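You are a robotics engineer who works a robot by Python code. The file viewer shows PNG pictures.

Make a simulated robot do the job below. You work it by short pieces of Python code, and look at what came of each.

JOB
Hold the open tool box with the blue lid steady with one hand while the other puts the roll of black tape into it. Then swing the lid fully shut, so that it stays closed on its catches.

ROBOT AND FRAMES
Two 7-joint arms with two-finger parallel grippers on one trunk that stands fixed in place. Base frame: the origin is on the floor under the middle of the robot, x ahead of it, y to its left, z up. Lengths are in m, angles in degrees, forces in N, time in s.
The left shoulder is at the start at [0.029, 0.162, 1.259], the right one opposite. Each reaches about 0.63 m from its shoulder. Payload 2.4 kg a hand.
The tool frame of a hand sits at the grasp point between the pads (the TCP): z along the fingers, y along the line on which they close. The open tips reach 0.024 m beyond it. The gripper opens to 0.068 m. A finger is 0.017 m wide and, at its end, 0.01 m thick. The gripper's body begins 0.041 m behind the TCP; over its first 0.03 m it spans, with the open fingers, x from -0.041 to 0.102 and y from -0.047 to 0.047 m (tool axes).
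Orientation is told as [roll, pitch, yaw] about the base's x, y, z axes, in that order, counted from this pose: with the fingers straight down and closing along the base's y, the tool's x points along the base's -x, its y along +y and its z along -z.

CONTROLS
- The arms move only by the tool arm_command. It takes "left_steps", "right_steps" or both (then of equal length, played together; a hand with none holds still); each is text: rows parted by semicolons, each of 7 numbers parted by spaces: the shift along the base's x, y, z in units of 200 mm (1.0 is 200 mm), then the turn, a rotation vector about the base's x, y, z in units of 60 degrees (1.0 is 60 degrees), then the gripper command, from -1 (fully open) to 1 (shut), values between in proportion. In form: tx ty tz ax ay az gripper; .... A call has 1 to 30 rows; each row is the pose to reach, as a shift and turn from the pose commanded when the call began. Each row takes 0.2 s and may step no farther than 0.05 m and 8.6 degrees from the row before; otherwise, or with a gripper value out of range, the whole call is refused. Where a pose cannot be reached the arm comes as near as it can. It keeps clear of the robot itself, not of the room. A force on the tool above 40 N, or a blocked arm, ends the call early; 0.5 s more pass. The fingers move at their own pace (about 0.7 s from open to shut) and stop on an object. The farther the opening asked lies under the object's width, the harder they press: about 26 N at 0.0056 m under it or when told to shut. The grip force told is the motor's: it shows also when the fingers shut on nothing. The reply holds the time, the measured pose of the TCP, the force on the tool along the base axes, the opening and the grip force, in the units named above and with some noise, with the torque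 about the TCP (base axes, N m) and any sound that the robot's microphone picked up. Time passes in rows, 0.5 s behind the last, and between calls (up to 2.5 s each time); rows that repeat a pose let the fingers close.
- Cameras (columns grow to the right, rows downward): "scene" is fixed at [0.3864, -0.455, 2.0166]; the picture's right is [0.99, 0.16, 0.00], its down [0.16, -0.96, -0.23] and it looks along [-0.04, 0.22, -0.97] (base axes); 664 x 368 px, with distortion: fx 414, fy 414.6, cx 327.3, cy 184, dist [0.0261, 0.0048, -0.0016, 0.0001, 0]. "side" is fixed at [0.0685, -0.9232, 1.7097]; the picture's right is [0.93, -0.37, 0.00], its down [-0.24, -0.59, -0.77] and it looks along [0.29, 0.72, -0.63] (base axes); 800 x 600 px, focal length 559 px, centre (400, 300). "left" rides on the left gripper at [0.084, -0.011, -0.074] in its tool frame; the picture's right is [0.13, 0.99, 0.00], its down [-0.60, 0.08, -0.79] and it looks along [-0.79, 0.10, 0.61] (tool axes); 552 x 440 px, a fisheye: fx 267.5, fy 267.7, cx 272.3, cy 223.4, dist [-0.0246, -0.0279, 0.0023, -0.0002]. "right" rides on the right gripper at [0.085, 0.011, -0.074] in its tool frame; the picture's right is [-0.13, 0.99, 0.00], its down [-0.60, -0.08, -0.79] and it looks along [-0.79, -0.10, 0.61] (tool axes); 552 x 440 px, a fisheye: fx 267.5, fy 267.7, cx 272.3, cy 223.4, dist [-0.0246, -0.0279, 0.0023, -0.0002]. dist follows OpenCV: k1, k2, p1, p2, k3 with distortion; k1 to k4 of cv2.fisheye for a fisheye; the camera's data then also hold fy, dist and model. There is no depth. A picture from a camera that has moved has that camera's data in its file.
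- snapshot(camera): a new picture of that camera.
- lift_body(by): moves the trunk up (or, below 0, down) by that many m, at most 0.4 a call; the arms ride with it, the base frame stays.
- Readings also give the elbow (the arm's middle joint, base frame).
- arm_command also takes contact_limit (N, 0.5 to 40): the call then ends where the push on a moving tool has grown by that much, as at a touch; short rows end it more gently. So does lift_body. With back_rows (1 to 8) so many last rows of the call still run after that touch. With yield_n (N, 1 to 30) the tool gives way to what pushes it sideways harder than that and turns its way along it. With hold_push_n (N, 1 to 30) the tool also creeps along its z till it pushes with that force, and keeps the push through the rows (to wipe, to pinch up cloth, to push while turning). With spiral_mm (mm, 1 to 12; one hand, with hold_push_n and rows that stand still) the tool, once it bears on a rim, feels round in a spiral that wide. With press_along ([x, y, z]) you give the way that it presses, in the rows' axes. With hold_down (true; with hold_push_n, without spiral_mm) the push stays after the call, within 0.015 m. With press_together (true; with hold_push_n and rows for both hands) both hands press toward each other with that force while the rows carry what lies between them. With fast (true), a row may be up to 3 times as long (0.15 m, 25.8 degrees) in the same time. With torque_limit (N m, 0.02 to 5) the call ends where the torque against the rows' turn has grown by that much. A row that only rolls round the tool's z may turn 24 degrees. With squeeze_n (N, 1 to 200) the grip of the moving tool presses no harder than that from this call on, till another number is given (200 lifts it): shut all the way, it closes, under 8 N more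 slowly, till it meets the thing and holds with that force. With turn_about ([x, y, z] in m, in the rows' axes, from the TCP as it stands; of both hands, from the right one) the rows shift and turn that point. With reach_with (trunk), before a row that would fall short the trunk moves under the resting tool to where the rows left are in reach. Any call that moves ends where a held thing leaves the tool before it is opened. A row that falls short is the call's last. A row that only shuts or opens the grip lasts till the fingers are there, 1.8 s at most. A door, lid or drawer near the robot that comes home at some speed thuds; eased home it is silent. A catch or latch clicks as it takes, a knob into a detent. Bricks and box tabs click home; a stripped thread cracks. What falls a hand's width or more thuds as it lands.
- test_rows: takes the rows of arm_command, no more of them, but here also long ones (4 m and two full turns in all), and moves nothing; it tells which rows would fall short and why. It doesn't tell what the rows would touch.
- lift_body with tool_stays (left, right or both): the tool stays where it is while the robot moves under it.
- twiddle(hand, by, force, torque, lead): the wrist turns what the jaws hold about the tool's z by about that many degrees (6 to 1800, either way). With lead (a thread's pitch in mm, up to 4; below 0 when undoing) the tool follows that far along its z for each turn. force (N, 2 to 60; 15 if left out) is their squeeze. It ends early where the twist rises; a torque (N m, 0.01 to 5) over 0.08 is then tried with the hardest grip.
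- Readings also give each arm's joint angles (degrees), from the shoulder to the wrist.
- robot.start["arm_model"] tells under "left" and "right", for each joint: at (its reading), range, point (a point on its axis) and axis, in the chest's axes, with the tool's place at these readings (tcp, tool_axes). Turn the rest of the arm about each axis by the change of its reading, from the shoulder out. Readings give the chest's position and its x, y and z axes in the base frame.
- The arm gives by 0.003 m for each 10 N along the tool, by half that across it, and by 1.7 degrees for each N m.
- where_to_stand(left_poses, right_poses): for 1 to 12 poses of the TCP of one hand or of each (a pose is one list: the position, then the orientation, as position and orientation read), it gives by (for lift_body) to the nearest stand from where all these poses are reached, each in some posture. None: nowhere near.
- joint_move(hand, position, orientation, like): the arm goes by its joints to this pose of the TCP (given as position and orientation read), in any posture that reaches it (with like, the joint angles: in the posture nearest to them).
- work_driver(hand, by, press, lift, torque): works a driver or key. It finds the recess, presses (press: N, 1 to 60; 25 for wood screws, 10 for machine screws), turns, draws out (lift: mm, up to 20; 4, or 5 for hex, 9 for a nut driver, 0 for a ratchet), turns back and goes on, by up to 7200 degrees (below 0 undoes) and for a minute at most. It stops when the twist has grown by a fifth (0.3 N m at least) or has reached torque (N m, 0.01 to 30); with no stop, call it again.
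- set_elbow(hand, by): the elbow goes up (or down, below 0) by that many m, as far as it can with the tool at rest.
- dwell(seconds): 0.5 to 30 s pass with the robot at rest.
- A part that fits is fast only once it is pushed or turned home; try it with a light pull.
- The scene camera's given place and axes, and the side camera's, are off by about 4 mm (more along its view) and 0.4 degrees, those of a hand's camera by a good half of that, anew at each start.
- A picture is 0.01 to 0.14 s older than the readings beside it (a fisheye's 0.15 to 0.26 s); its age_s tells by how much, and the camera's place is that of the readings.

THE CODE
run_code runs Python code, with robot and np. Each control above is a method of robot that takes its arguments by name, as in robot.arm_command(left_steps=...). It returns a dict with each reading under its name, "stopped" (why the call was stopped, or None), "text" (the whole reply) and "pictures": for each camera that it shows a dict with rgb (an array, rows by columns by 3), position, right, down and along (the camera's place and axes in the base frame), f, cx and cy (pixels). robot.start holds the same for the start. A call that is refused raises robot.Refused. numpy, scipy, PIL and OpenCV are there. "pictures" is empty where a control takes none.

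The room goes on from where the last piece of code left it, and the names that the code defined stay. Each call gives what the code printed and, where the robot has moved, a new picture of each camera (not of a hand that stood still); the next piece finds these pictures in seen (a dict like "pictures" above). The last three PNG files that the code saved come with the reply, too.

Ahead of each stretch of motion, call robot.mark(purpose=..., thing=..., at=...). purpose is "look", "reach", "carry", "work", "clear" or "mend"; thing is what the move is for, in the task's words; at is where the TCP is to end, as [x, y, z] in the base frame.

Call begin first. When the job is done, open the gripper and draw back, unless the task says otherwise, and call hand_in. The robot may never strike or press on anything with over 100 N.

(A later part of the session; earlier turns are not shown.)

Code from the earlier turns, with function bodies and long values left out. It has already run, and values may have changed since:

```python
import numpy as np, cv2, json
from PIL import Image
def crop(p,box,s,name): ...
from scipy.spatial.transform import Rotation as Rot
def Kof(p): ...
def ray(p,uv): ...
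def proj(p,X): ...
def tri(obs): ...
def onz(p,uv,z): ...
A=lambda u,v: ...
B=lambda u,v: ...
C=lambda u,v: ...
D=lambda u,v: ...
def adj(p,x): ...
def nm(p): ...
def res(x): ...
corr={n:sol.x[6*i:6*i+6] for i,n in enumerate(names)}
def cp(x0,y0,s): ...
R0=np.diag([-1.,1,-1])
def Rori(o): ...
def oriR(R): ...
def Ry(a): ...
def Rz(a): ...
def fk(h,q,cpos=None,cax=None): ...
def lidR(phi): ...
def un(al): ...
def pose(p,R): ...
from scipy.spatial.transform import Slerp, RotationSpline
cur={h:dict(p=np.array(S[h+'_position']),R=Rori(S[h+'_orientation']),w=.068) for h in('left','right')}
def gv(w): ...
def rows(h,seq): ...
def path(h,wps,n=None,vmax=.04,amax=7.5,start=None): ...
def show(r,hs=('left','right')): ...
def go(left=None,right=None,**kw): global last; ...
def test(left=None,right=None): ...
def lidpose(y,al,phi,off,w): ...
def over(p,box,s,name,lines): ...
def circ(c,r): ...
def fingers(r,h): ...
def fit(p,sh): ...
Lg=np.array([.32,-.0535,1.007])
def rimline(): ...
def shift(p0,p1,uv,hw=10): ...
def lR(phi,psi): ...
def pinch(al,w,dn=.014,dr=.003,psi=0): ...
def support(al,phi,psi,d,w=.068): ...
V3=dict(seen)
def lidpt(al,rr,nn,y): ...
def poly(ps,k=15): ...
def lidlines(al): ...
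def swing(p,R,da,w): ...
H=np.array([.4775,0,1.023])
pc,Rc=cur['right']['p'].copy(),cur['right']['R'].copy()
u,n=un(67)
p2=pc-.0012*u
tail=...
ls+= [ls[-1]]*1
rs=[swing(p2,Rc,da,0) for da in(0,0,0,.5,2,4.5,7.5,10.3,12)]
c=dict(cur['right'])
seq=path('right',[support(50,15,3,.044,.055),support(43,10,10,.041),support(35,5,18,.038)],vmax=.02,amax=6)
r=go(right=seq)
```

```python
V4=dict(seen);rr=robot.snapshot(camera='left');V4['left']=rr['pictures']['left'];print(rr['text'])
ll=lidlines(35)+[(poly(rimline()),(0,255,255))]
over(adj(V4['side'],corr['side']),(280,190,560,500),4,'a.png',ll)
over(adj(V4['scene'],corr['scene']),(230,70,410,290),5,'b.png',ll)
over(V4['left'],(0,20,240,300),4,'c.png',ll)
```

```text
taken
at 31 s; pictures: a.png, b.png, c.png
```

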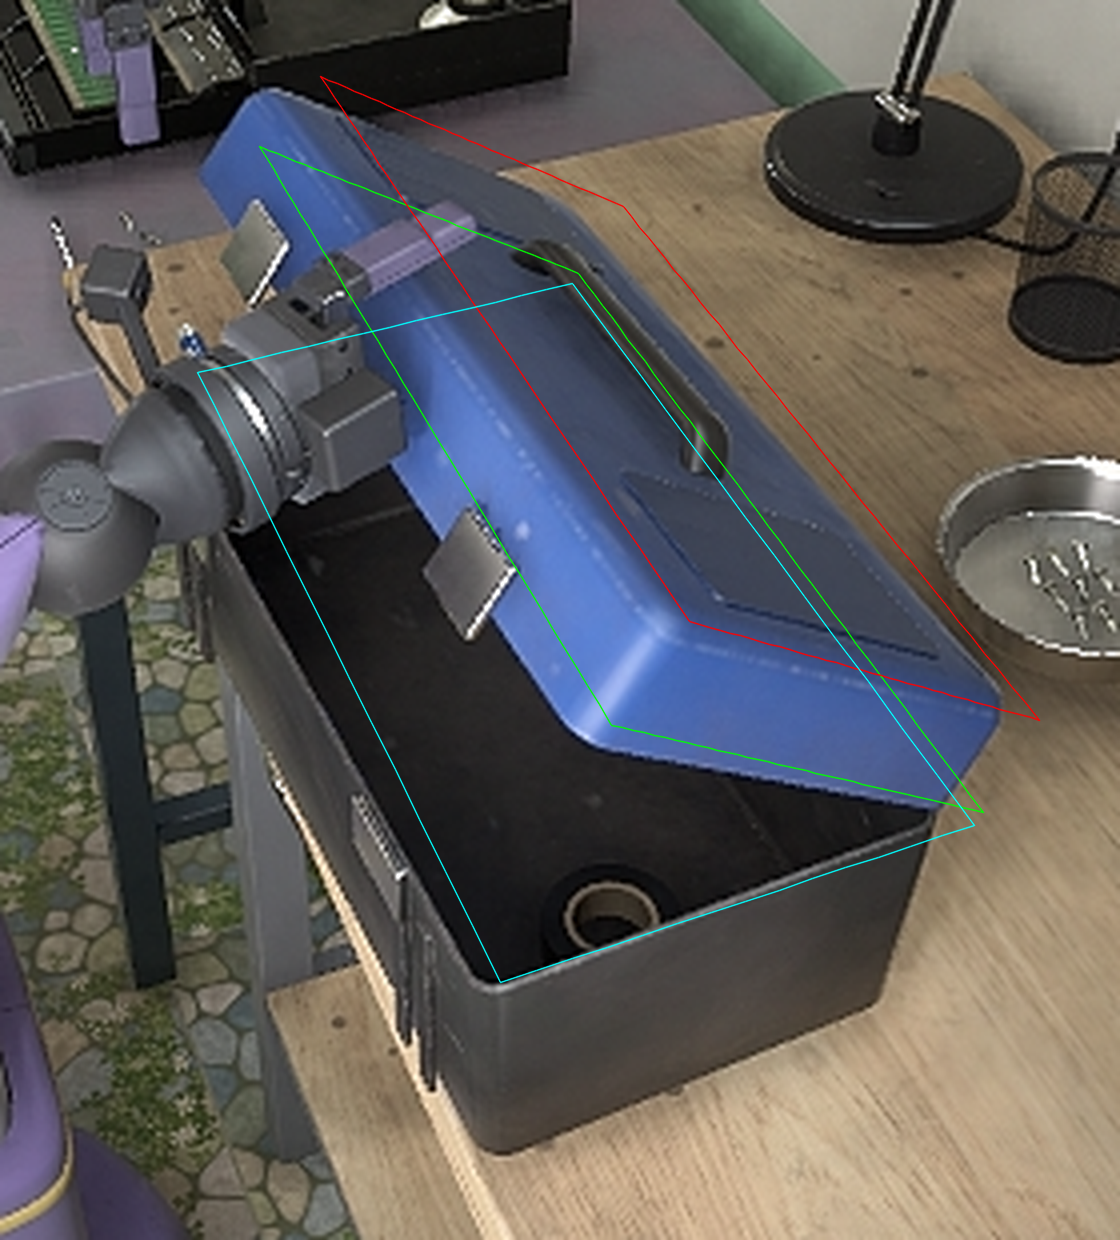

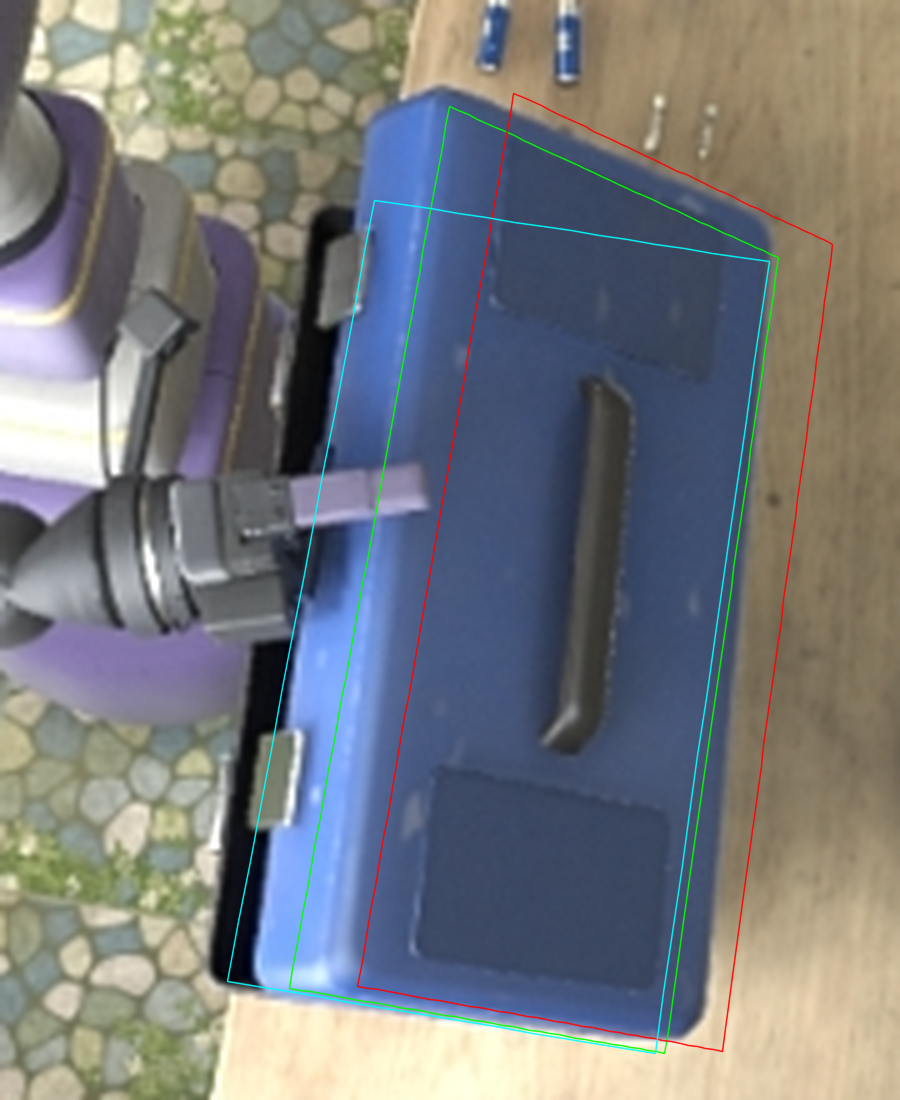

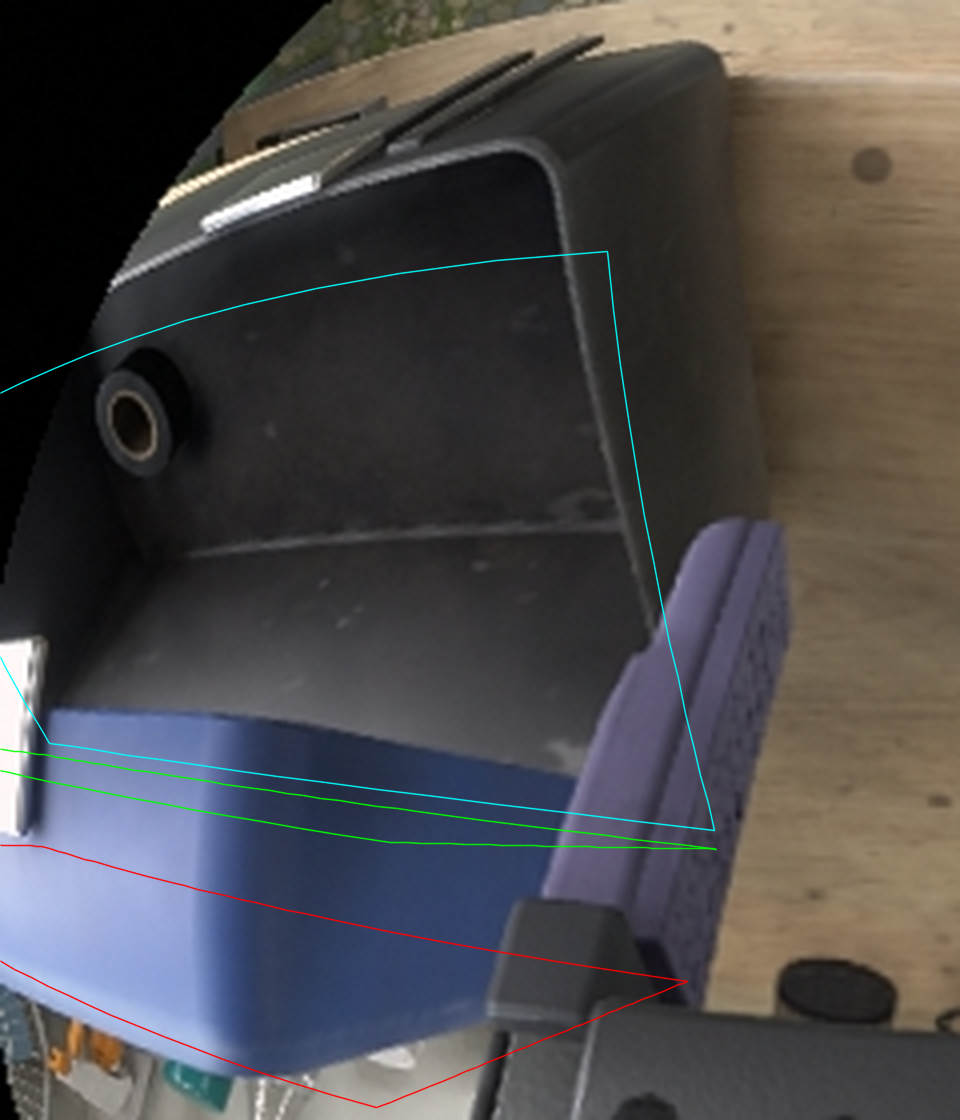

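```python
sd4,sc4=adj(V4['side'],corr['side']),adj(V4['scene'],corr['scene']);lc4=V4['left']
a=cp(280,190,4);b=cp(230,70,5);c=cp(0,20,4)
M={'latchR':[(sd4,a(470,573)),(sc4,b(276,779))],'latchL':[(sd4,a(254,251)),(sc4,b(342,278))],
'catchR end':[(sd4,a(402,876)),(sc4,b(214,850))],'catchR end2':[(sd4,a(357,797)),(sc4,b(224,760))],
'catchL a':[(sc4,b(276,405)),(lc4,c(205,226))],'catchL b':[(sc4,b(287,322)),(lc4,c(317,181))],
'handle R top':[(sd4,a(705,428)),(sc4,b(585,712))],'handle L top':[(sd4,a(552,247)),(sc4,b(615,412))],
'handle R foot':[(sd4,a(703,472)),(sc4,b(560,747))],
'panel corner':[(sd4,a(624,474)),(sc4,b(436,768))],'panel corner2':[(sd4,a(722,602)),(sc4,b(416,955))],'panel corner3':[(sd4,a(936,654)),(sc4,b(650,988))],
'spot':[(sd4,a(521,530)),(sc4,b(314,794))]}
M={k:tri(v) for k,v in M.items()}
for k,v in M.items():print(k,*v)
print('left wall',[onz(lc4,c(*u),1.02) for u in[(565,250),(600,430),(645,610)]],'front',[onz(lc4,c(*u),1.02) for u in[(480,149),(340,188),(115,284)]])
print('table edge',[onz(lc4,c(*u),.9) for u in[(760,80),(940,86)]],'box foot',onz(lc4,c(715,50),.9))
over(V4['right'],(120,130,320,330),6,'a.png',[])
over(V4['right'],(320,130,430,330),6,'b.png',[])
p=np.array(r['right_position']);R=Rori(r['right_orientation'])
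# rear end of the pad, from the earlier picture with 40 mm opening
o,d=ray(V3['right'],(650/3,822/3));p3=np.array([0.4776,-0.2577,1.2416]);R3=Rori([74.7,-.2,-90.2]);o=R3.T@(o-p3);d=R3.T@d
o2,d2=ray(V3['right'],(638/3,785/3));d2=R3.T@d2;print(o+d2*(.0085-o[0])/d2[0])
o2,d2=ray(V3['right'],(618/3,785/3));d2=R3.T@d2;print(o+d2*(.0085-o[0])/d2[0])
```

```text
latchR [ 0.2878 -0.3669  1.1481] [0.8, 0.8]
latchL [ 0.2758 -0.1444  1.1504] [0.6, 0.6]
catchR end [ 0.2497 -0.3919  1.0223] [0.2, 0.2]
catchR end2 [ 0.2465 -0.349   1.0242] [0.2, 0.2]
catchL a [ 0.2382 -0.1706  1.0256] [0.2, 0.2]
catchL b [ 0.2358 -0.1268  1.0252] [0.0, 0.0]
handle R top [ 0.4106 -0.3156  1.1398] [0.5, 0.5]
handle L top [ 0.4024 -0.1824  1.1437] [1.4, 1.4]
handle R foot [ 0.4026 -0.3311  1.1315] [0.4, 0.4]
panel corner [ 0.3544 -0.3536  1.164 ] [1.4, 1.4]
panel corner2 [ 0.3584 -0.4291  1.1635] [0.4, 0.4]
panel corner3 [ 0.4585 -0.424   1.0955] [0.2, 0.2]
spot [ 0.3061 -0.3721  1.1673] [0.3, 0.3]
left wall [array([ 0.266 , -0.0632,  1.02  ]), array([ 0.3142, -0.061 ,  1.02  ]), array([ 0.3722, -0.0584,  1.02  ])] front [array([ 0.2386, -0.082 ,  1.02  ]), array([ 0.2409, -0.1241,  1.02  ]), array([ 0.2465, -0.2274,  1.02  ])]
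table edge [array([ 0.2581, -0.0559,  0.9   ]), array([ 2.599e-01, -8.000e-04,  9.000e-01])] box foot [ 0.2466 -0.0706  0.9   ]
[ 0.0085     -0.02065198 -0.0316521 ]
[ 0.0085    -0.0231331 -0.0315355]
at 31 s; pictures: a.png, b.png
```

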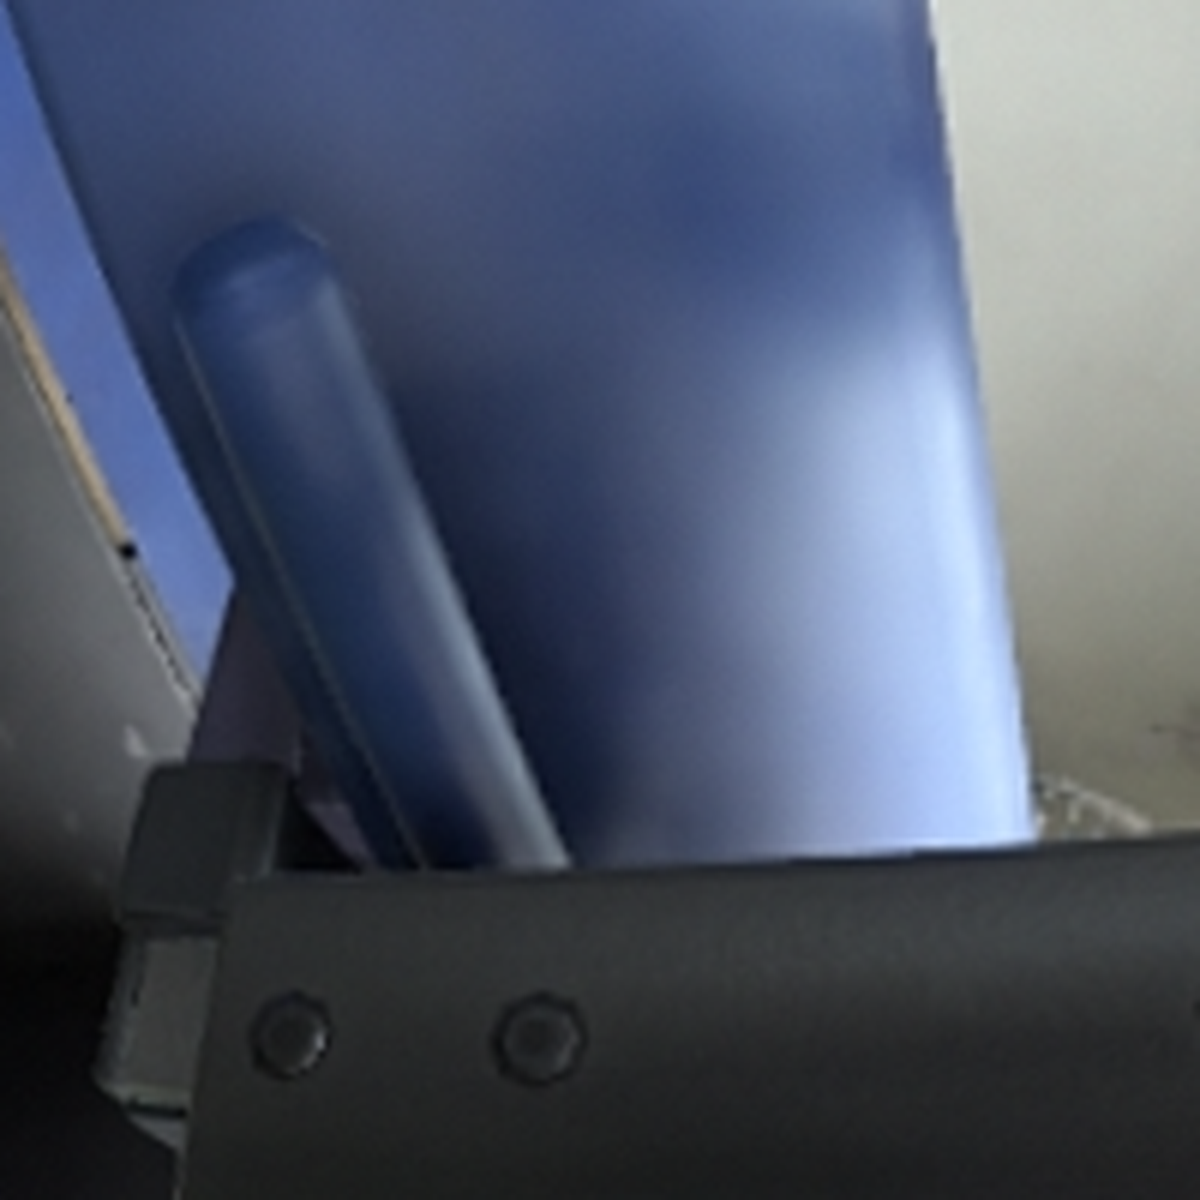

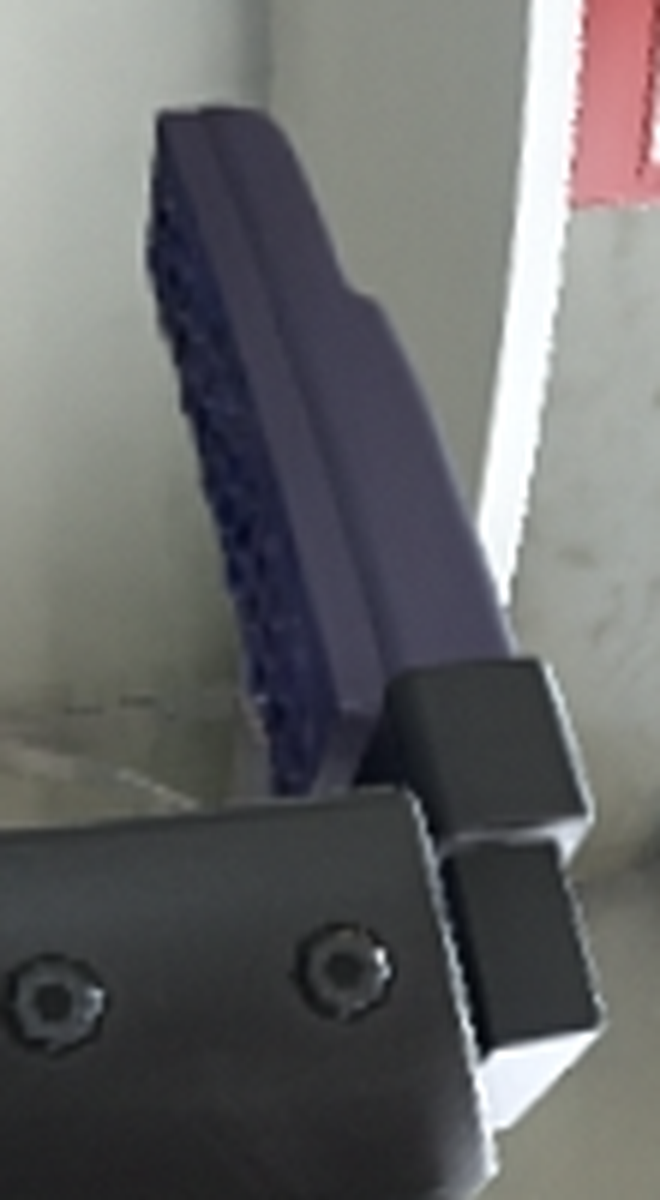

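```python
rr=robot.dwell(seconds=.5);print(rr['text'])
p=np.array(rr['right_position']);R=Rori(rr['right_orientation'])
cam=dict(V4['right']);cam.update(position=np.array([.085,.011,-.074]),right=R.T@V4['right']['right'],down=R.T@V4['right']['down'],along=R.T@V4['right']['along'])
a=cp(120,130,6)
for nm_,uv,y in(('rim',(235,575),-.032),('rim',(300,730),-.032),('rim',(378,865),-.032),('rim',(100,250),-.032),('rim',(0,10),-.032),('pad rear',(305,790),-.034),('pad rear',(365,860),-.034)):
    o,d=ray(cam,a(*uv));print(nm_,(o+d*(y-o[1])/d[1]).round(4))
over(V4['right'],(140,215,200,290),14,'a.png',[])
im=np.array(Image.open('a.png')).astype(float);Image.fromarray(np.clip(255*(im/130)**.8,0,255).astype(np.uint8)).save('a.png')
```

```text
time_s: 31.8
left_position: [0.2674, 0.0535, 1.1427]
left_orientation: [-2.0, -0.4, -0.4]
left_force: [0.0, -0.3, 0.7]
left_mean force: [0.24, 0.2, -0.25]
left_ft_torque: [0.03, -0.01, 0.02]
left_opening: 0.0659
left_grasp_force: 0.0
left_joint angles: [129.5, 30.4, -116.9, 124.6, 113.9, -66.4, 81.7]
left_elbow: [0.2096, 0.2618, 1.3806]
right_position: [0.3158, -0.2544, 1.1788]
right_orientation: [95.3, -1.4, -73.4]
right_force: [-1.2, 1.5, -1.8]
right_mean force: [-2.03, 0.39, 0.04]
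right_ft_torque: [-0.04, -0.11, -0.56]
right_opening: 0.068
right_grasp_force: 0.1
right_joint angles: [-45.4, 50.7, 35.5, 139.4, -2.6, -4.4, 150.1]
right_elbow: [-0.0594, -0.3593, 1.149]
trunk travel left (down, up): [-0.473, 0.377]
chest position: [0.0128, -0.0004, 1.2583]
chest axes: [[0.9992, 0.0, -0.0398], [0.0, 1.0, 0.001], [0.0398, -0.001, 0.9992]]
rim [ 0.0282 -0.032  -0.0271]
rim [ 0.0184 -0.032  -0.0304]
rim [ 0.0064 -0.032  -0.0326]
rim [ 0.0469 -0.032  -0.0222]
rim [ 0.0596 -0.032  -0.0202]
pad rear [ 0.0133 -0.034  -0.0312]
pad rear [ 0.0046 -0.034  -0.0313]
at 32 s; pictures: scene, side, a.png
```

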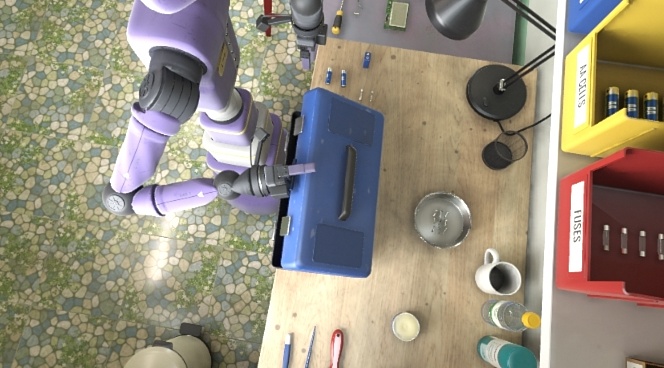

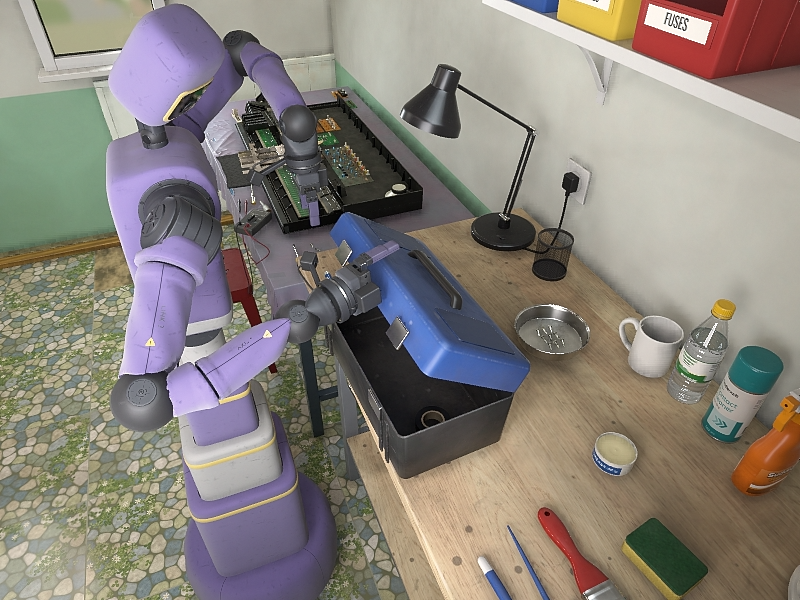

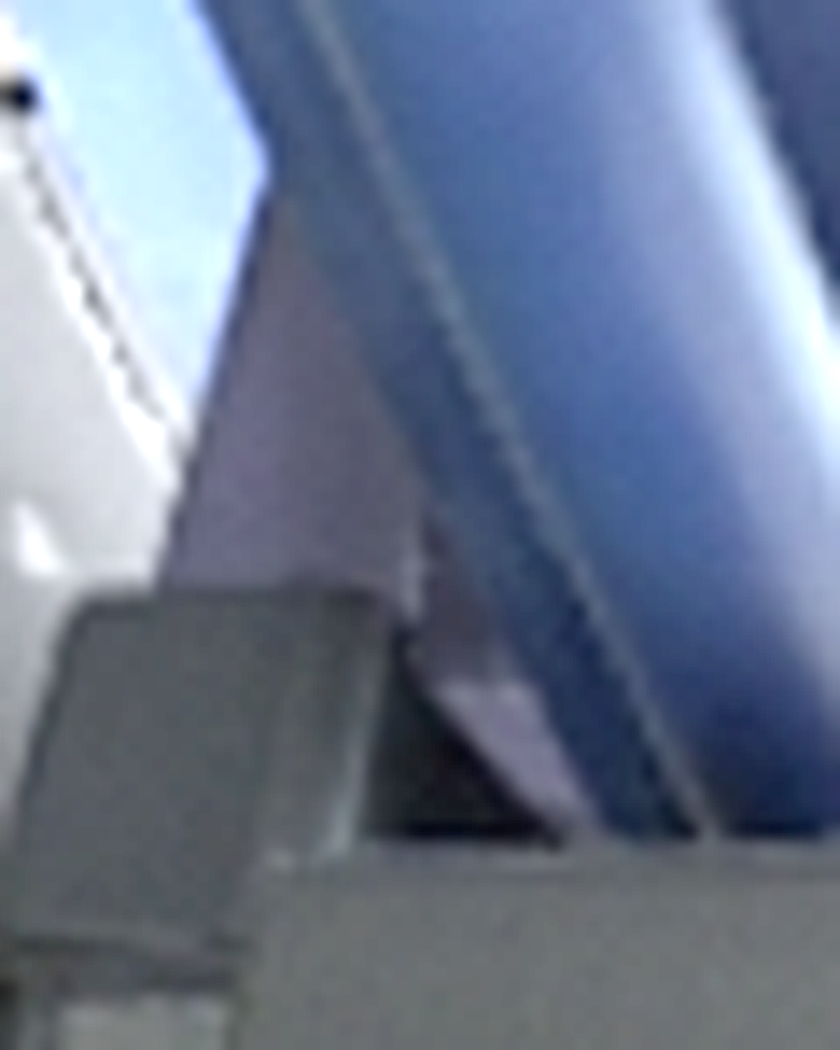

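```python
ht=np.array([0,-.034,-.033])
Hb=np.array([.4566,0,1.023])
hm=p+R@ht;hc=cur['right']['p']+cur['right']['R']@ht;print(hm,hc)
def hook(da,phi,psi,push=0,back=0,down=0):
    Rr=lR(phi,psi);h=Hb+Ry(-da)@(hm-Hb)+(hc-hm)+np.array([push,push*.2,0])
    return (h-Rr@ht-back*Rr[:,2]-down*Rr[:,1],Rr,.068)
rs=[hook(5,10,6),hook(13,16,3.5,.001),hook(21.5,22,3,.003),hook(21.5,22,2,.023),hook(21.5,22,2,.023),hook(21.5,22,2,.023,0,.009),hook(21.5,20,8,.023,.085,.009),hook(21.5,20,8,.023,.085,.009)]
for s in rs: print(np.round(s[0],3),oriR(s[1]).round())
def hR(lean,pitch=0): return Ry(pitch)@Rori([0,lean,90])
print(hR(50).round(2))
for lean,pit in((45,0),(50,0),(55,6),(50,6)):
    Rh=hR(lean,pit);Ph=np.array([.39,-.19,1.127])
    test(left=[([.33,-.05,1.18],Rori([0,25,50]),.05),(Ph-.05*Rh[:,2],Rh,.05),(Ph-.05*Rh[:,2],Rh,.05),(Ph-.05*Rh[:,2],Rh,.05),(Ph,Rh,.05),(Ph,Rh,.0),(Ph,Rh,.0),(Ph+[-.02,0,-.022],hR(lean,pit-13),.0)],right=rs)
over(sd4,(395,235,480,325),11,'a.png',[]);over(sc4,(325,135,370,230),11,'b.png',[])
```

```text
[ 0.28757785 -0.26375422  1.14190815] [ 0.28952464 -0.26347132  1.1404422 ]
[ 0.306 -0.26   1.164] [100.  -1. -84.]
[ 0.29  -0.261  1.141] [106.  -1. -87.]
[ 0.279 -0.261  1.114] [112.  -1. -87.]
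[ 0.299 -0.258  1.114] [112.  -1. -88.]
[ 0.299 -0.258  1.114] [112.  -1. -88.]
[ 0.302 -0.258  1.106] [112.  -1. -88.]
[ 0.224 -0.266  1.076] [110.  -3. -82.]
[ 0.224 -0.266  1.076] [110.  -3. -82.]
[[-0.   -1.   -0.  ]
 [-0.64  0.   -0.77]
 [ 0.77 -0.   -0.64]]
every row is in reach
every row is in reach
every row is in reach
every row is in reach
at 32 s; pictures: scene, side, a.png, b.png
```

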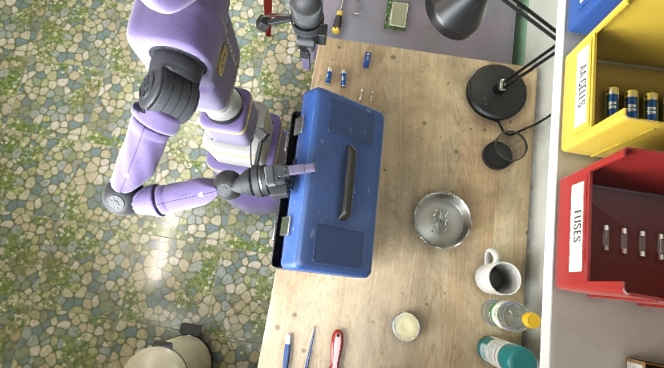

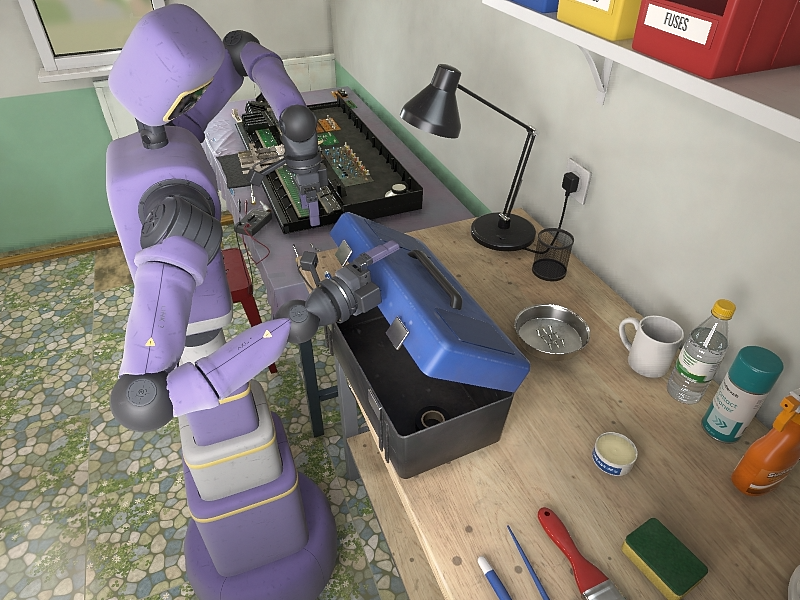

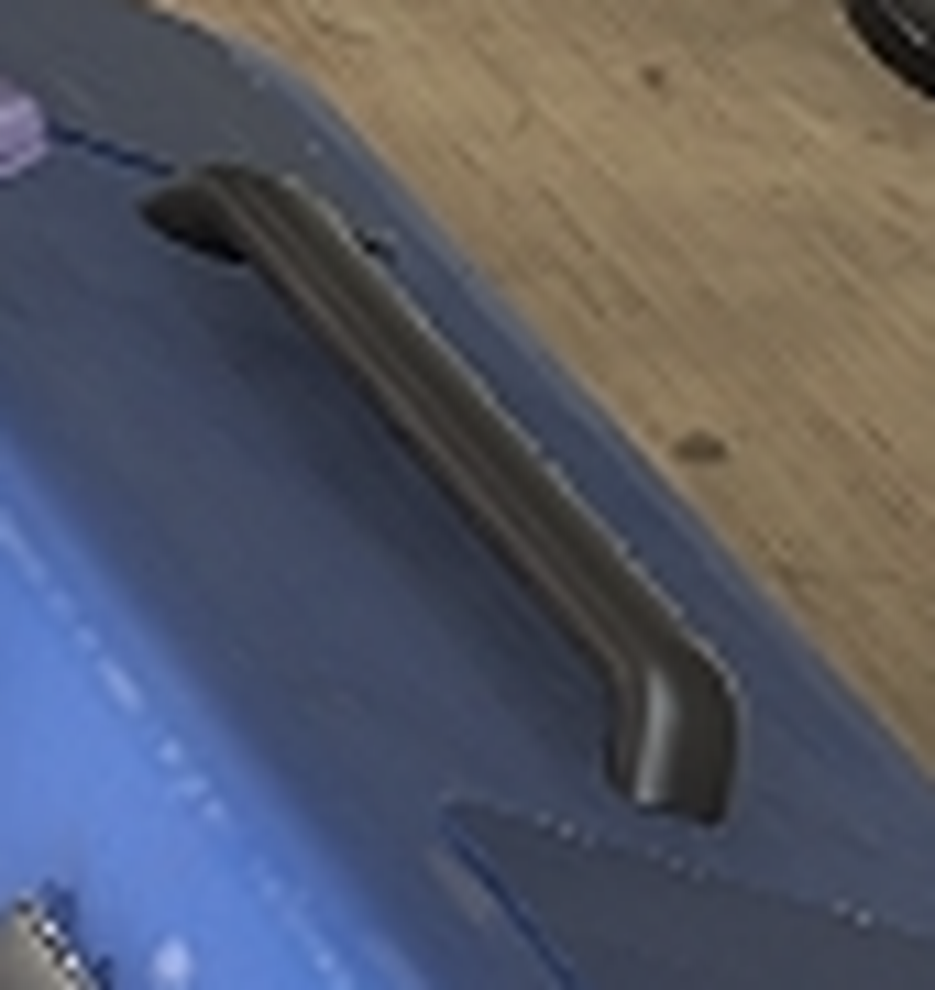

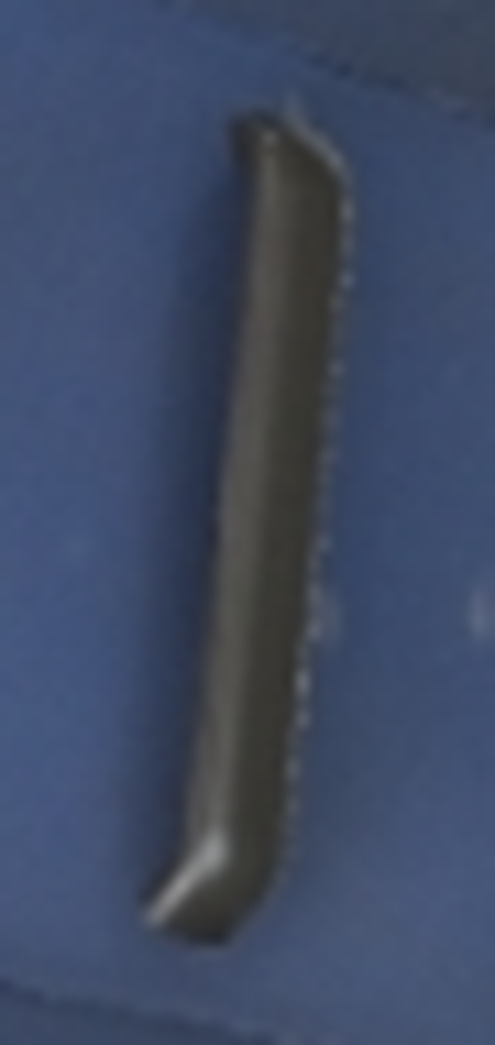

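```python
Rh=hR(50,5)
mid=Slerp([0,1],Rot.from_matrix(np.array([cur['left']['R'],Rh])))(.62).as_matrix()
rs=path('right',[hook(2,8,9,.001),hook(7,12,5,.002),hook(14,17,3.5,.003),hook(20.5,21.5,3,.004),hook(21.5,22,3,.009)],n=12,vmax=.012,amax=5)
ls=path('left',[([.335,-.01,1.185],mid,.055)],n=12)
robot.mark(purpose='mend',thing='blue lid (rim hooked behind the pad): untwist, lower it, push the tool box back',at=rs[-1][0].round(3).tolist())
r=go(left=ls,right=rs)
```

```text
time_s: 34.8
left_position: [0.3322, -0.0085, 1.188]
left_orientation: [-9.4, 32.0, 52.4]
left_force: [1.1, 0.0, 0.5]
left_ft_torque: [-0.01, 0.01, 0.01]
left_opening: 0.0549
left_grasp_force: 0.1
left_joint angles: [119.5, 29.0, -112.1, 95.5, 141.9, -60.9, 105.3]
left_elbow: [0.2309, 0.2564, 1.3521]
right_position: [0.2816, -0.2597, 1.1149]
right_orientation: [112.4, -0.6, -87.4]
right_force: [-2.1, 0.9, -1.6]
right_ft_torque: [0.01, 0.05, 0.01]
right_opening: 0.068
right_grasp_force: 0.0
right_joint angles: [-34.1, 9.4, 23.1, 127.4, -18.1, 22.3, 131.8]
right_elbow: [-0.0871, -0.2106, 1.0597]
left joints allow a turn about the tool's z of: [290.0, -80.0]
right joints allow a turn about the tool's z of: [120.0, -100.0]
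trunk travel left (down, up): [-0.473, 0.377]
chest position: [0.0121, -0.0012, 1.2619]
chest axes: [[0.9992, 0.0, -0.0393], [0.0, 1.0, 0.0009], [0.0393, -0.0009, 0.9992]]
at 35 s; pictures: scene, right, left, side
```

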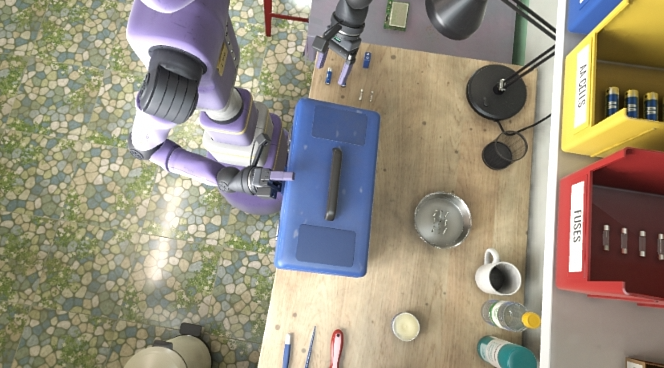

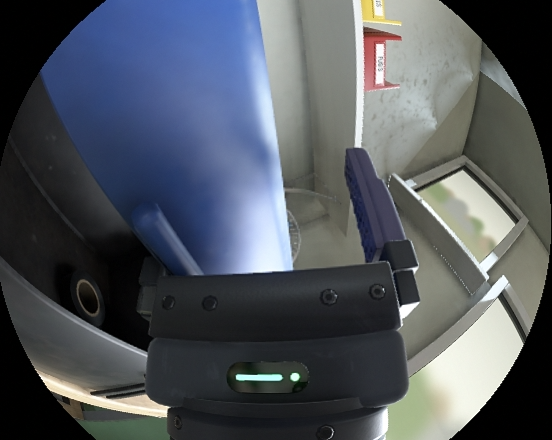

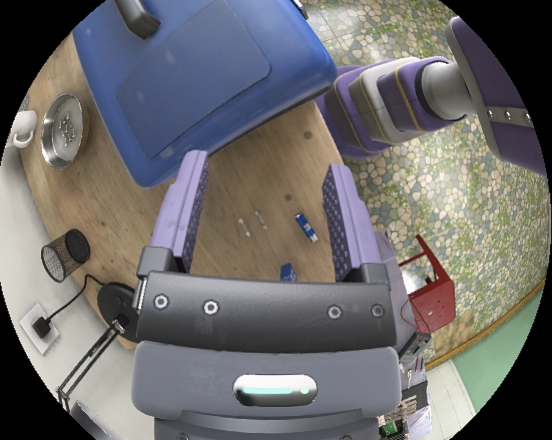

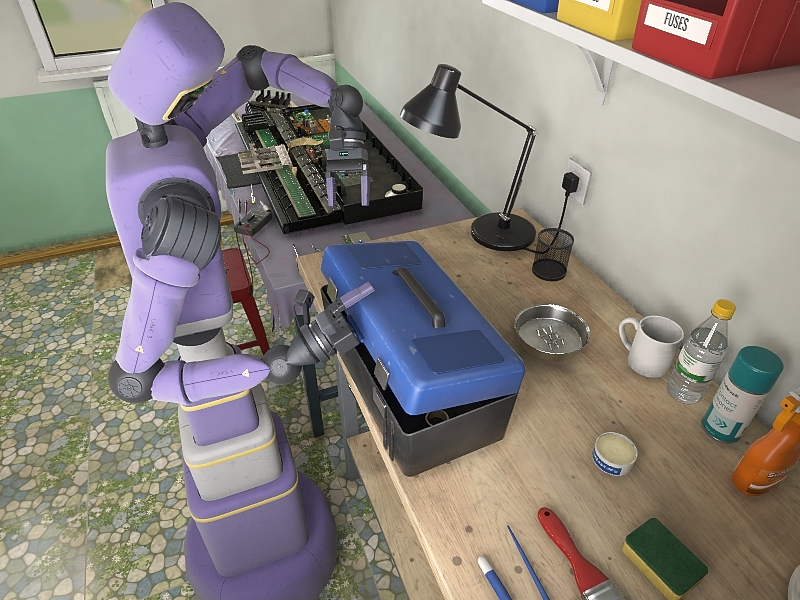

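```python
V5=dict(seen)
sd5,sc5=adj(V5['side'],corr['side']),adj(V5['scene'],corr['scene'])
for uv in[(405,476),(499,440),(380,409),(404,437)]: print(uv,shift(V4['side'],V5['side'],uv,5))
def boxmodel(hx,hy,th,al):
    u,n=un(al);Rb=Rz(th);o=np.array([hx,hy,1.023])
    lp=lambda rr,nn,y:o+Rb@(rr*u+nn*n+[0,y,0]); bp=lambda x,y,z:o+Rb@np.array([x,y,z])
    Ls=[(poly([lp(rr,-.002,y) for rr,y in((.007,-.2),(.211,-.2),(.211,.2),(.007,.2))]),(0,255,0)),
        (poly([lp(rr,.055,y) for rr,y in((.015,-.192),(.203,-.192),(.203,.192),(.015,.192),(.015,-.192))]),(255,0,0)),
        (poly([lp(.109,nn,y) for nn,y in((.055,-.085),(.07,-.067),(.07,.067),(.055,.085))]),(255,255,0)),
        (poly([bp(x,y,-.003) for x,y in((-.007,-.2),(-.211,-.2),(-.211,.2))]),(0,255,255)),
        (poly([bp(x,y,-.123) for x,y in((-.013,-.192),(-.205,-.192),(-.205,.192))]),(0,255,255))]
    return Ls,lp,bp
Ls,lp,bp=boxmodel(.4625,-.247,3,12.8)
over(sd5,(280,220,540,490),4,'a.png',Ls);over(sc5,(230,70,410,290),5,'b.png',Ls);over(V5['left'],(50,0,370,200),4,'c.png',Ls)
```

```text
(405, 476) [ 4.81 -2.18]
(499, 440) [ 4.01 -2.02]
(380, 409) [ 4.74 -2.  ]
(404, 437) [ 4.94 -2.27]
at 35 s; pictures: a.png, b.png, c.png
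```

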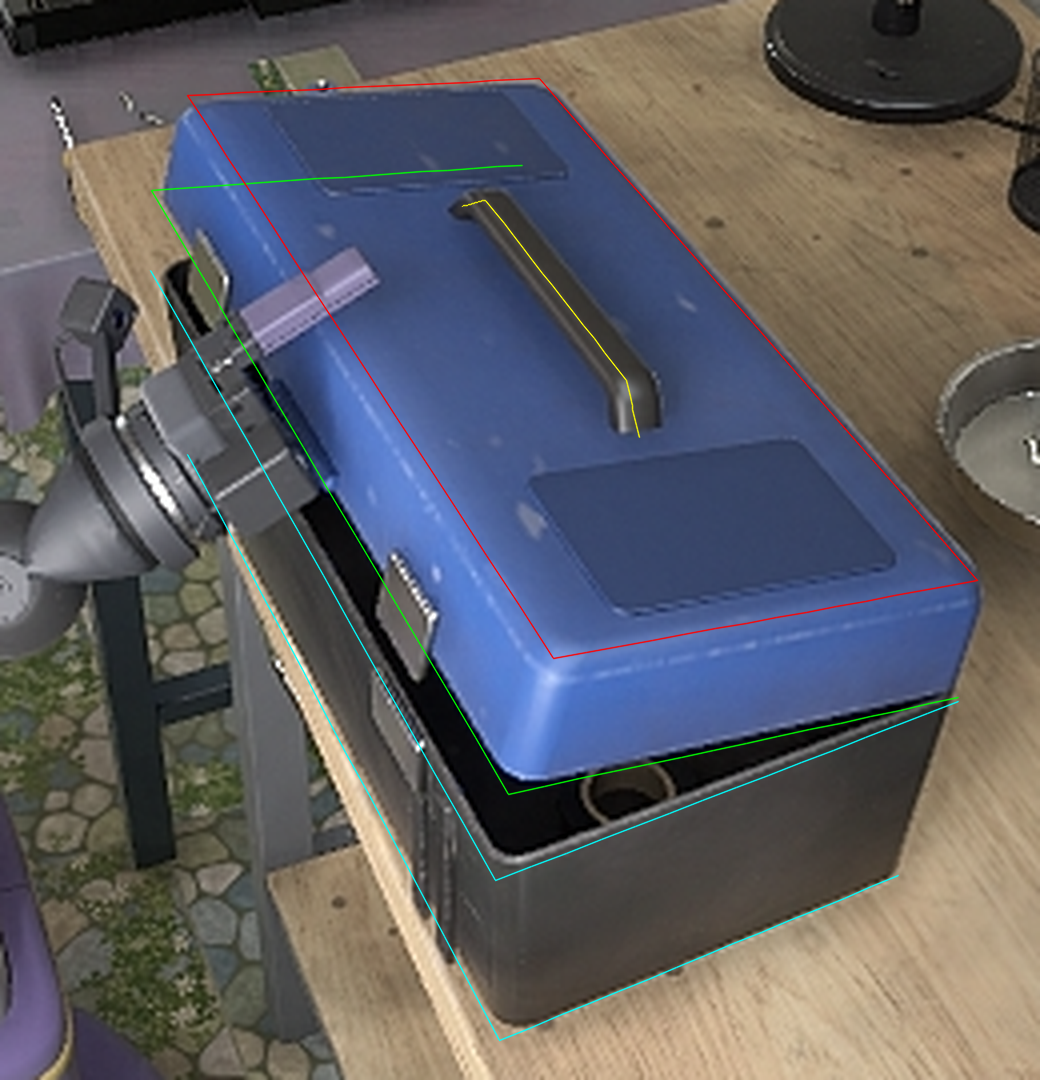

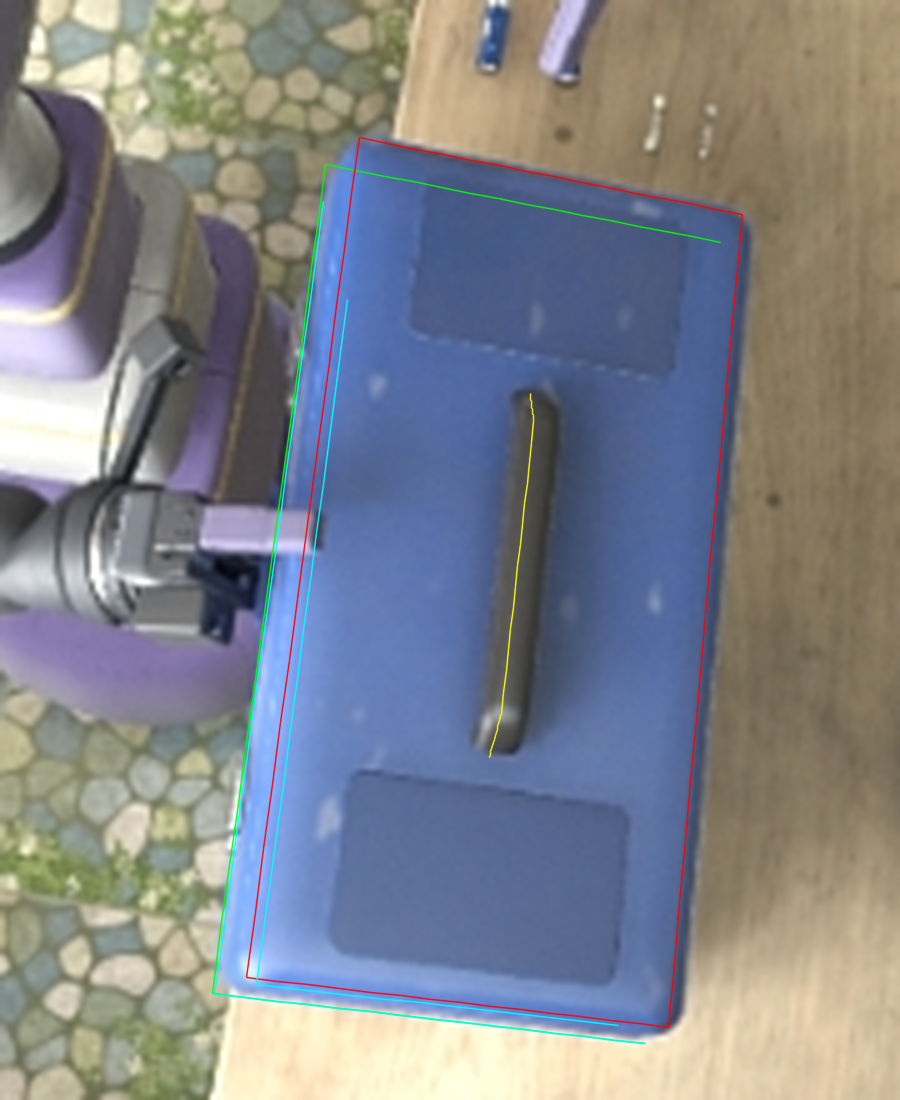

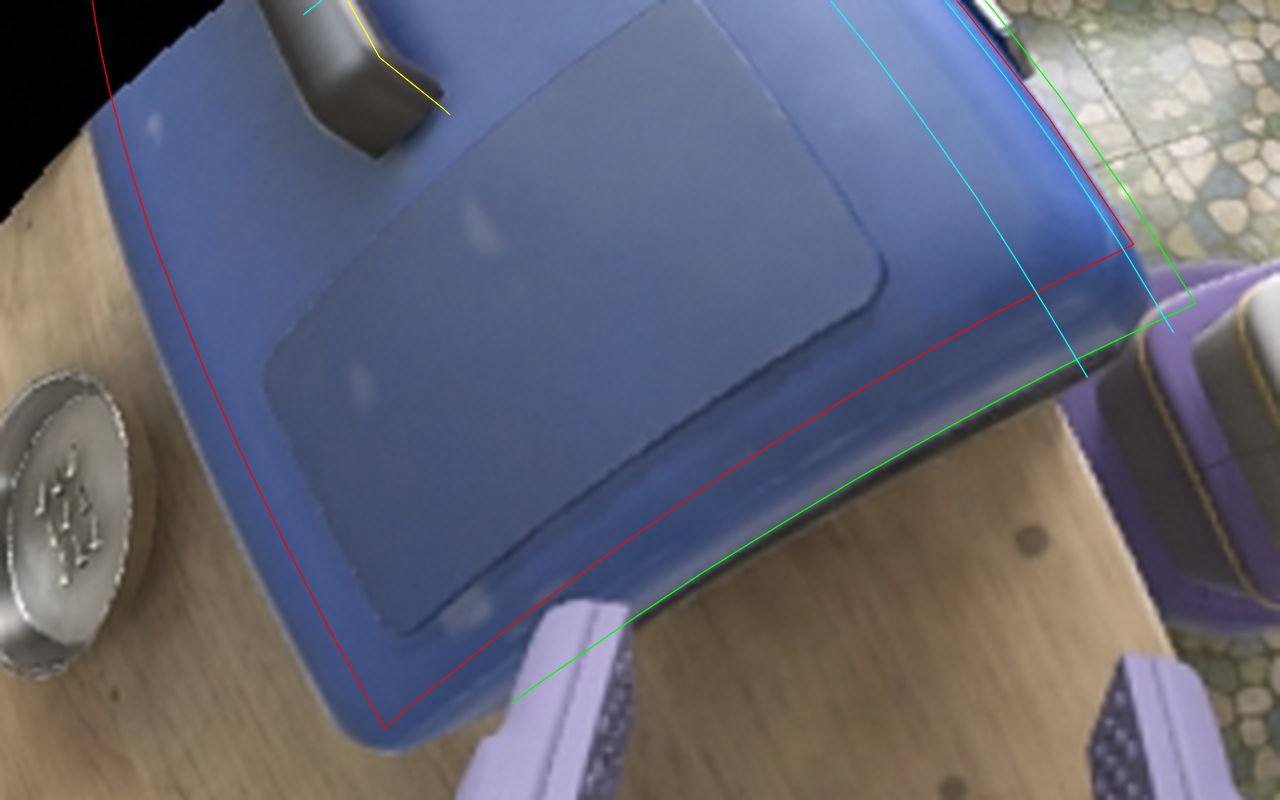

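```python
Rh=Rz(2.5)@hR(50,7)
Ph=np.array([.387,-.20,1.115])-.012*Rh[:,2]
ls=path('left',[(Ph-.045*Rh[:,2],Rh,.045)],n=8)
rs=path('right',[hook(21.5,22,3,.021)],n=6);rs+=[rs[-1]]*2
robot.mark(purpose='mend',thing='tool box back to its place; left hand to the handle of the blue lid',at=Ph.round(3).tolist())
r=go(left=ls,right=rs)
V6=r['pictures'];print(V6.keys(),cur['left']['p'])
```

```text
time_s: 36.8
left_position: [0.3871, -0.1551, 1.153]
left_orientation: [9.4, 49.2, 101.1]
left_force: [-0.7, -0.1, -0.1]
left_ft_torque: [0.02, 0.01, 0.05]
left_opening: 0.0441
left_grasp_force: 0.0
left_joint angles: [103.2, 5.2, -106.9, 71.6, 141.3, -37.9, 139.5]
left_elbow: [0.2657, 0.159, 1.2986]
right_position: [0.2947, -0.2596, 1.1155]
right_orientation: [112.1, -0.7, -87.4]
right_force: [-2.7, -2.3, -1.4]
right_ft_torque: [-0.07, 0.06, 0.07]
right_opening: 0.068
right_grasp_force: 0.3
right_joint angles: [-31.6, 10.4, 21.5, 127.2, -18.6, 19.7, 131.4]
right_elbow: [-0.0794, -0.2149, 1.0474]
left joints allow a turn about the tool's z of: [320.0, -40.0]
right joints allow a turn about the tool's z of: [120.0, -100.0]
trunk travel left (down, up): [-0.473, 0.377]
chest position: [0.0129, -0.0031, 1.2591]
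chest axes: [[0.9992, 0.0, -0.0403], [0.0001, 1.0, 0.0024], [0.0403, -0.0024, 0.9992]]
dict_keys([]) [ 0.38955629 -0.15618226  1.15136579]
at 37 s; pictures: scene, right, left, side
```

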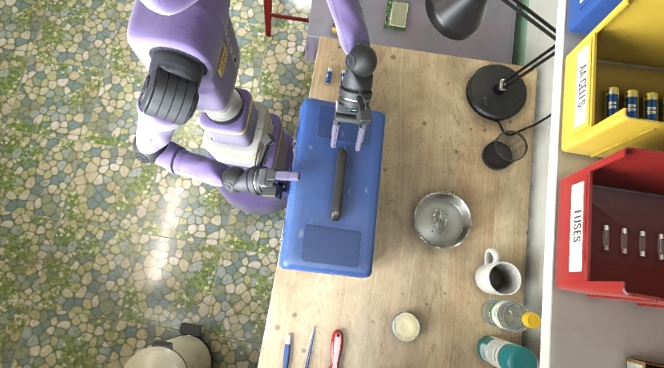

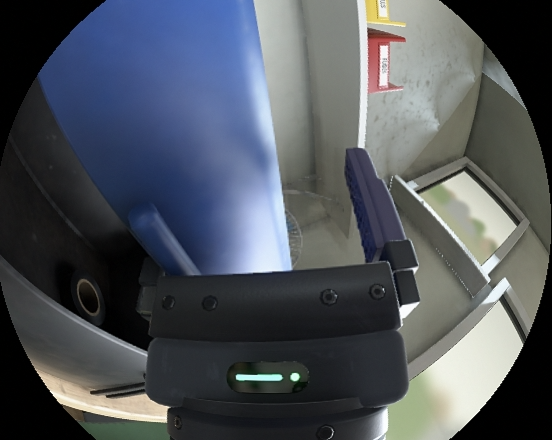

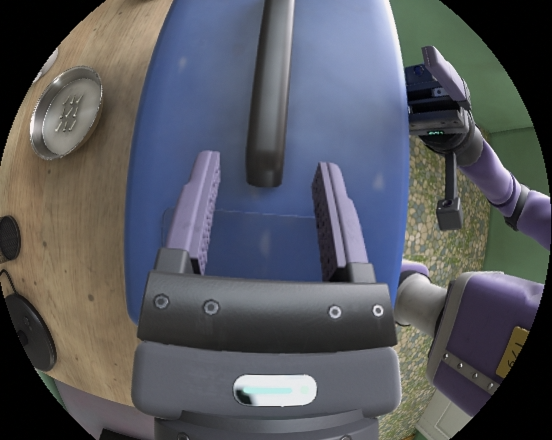

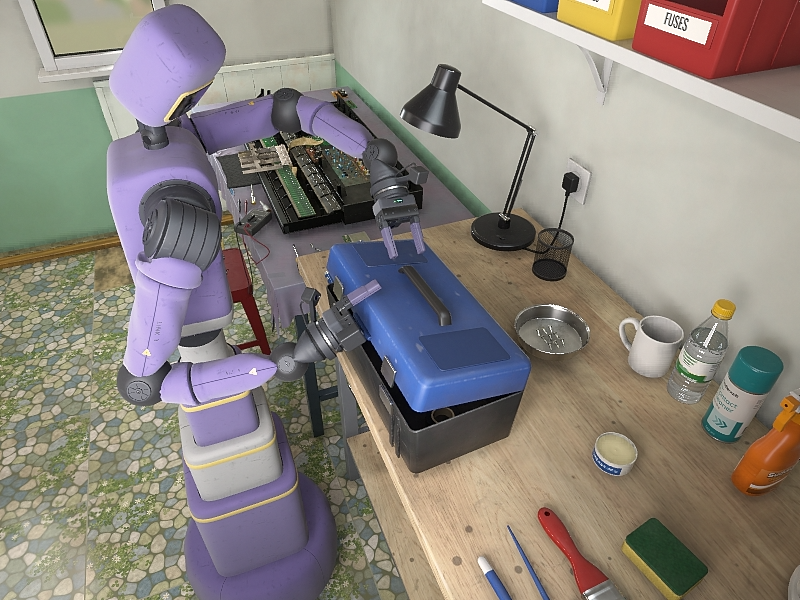

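```python
V6=dict(seen)
sd6,sc6=adj(V6['side'],corr['side']),adj(V6['scene'],corr['scene'])
Ls,lp,bp=boxmodel(.478,-.246,3,13)
over(V6['left'],(120,0,420,290),4,'c.png',Ls+fingers(r,'left'))
over(sd6,(280,180,540,490),4,'a.png',Ls+fingers(r,'left'))
print('spot',tri([(V6['left'],(378.5,182)),(sd6,(368,275.5))]), lp(.175,.055,.07))
print('handle foot',tri([(V6['left'],(264.5,187)),(V5['left'] | dict(position=V5['left']['position']+np.array([.0131,0,0])),cp(50,0,4)(411,127))]))
print('handle',[onz(V6['left'],u,1.115) for u in[(251,110),(288,110),(259,40),(292,40)]])
```

```text
spot (array([ 0.3107, -0.1806,  1.114 ]), [2.8, 2.8]) [ 0.31641076 -0.18437247  1.11595679]
handle foot (array([ 0.3855, -0.1662,  1.1054]), [1.3, 1.3])
handle [array([ 0.4031, -0.2083,  1.115 ]), array([ 0.3814, -0.2132,  1.115 ]), array([ 0.4075, -0.2617,  1.115 ]), array([ 0.3859, -0.2685,  1.115 ])]
at 37 s; pictures: c.png, a.png
```

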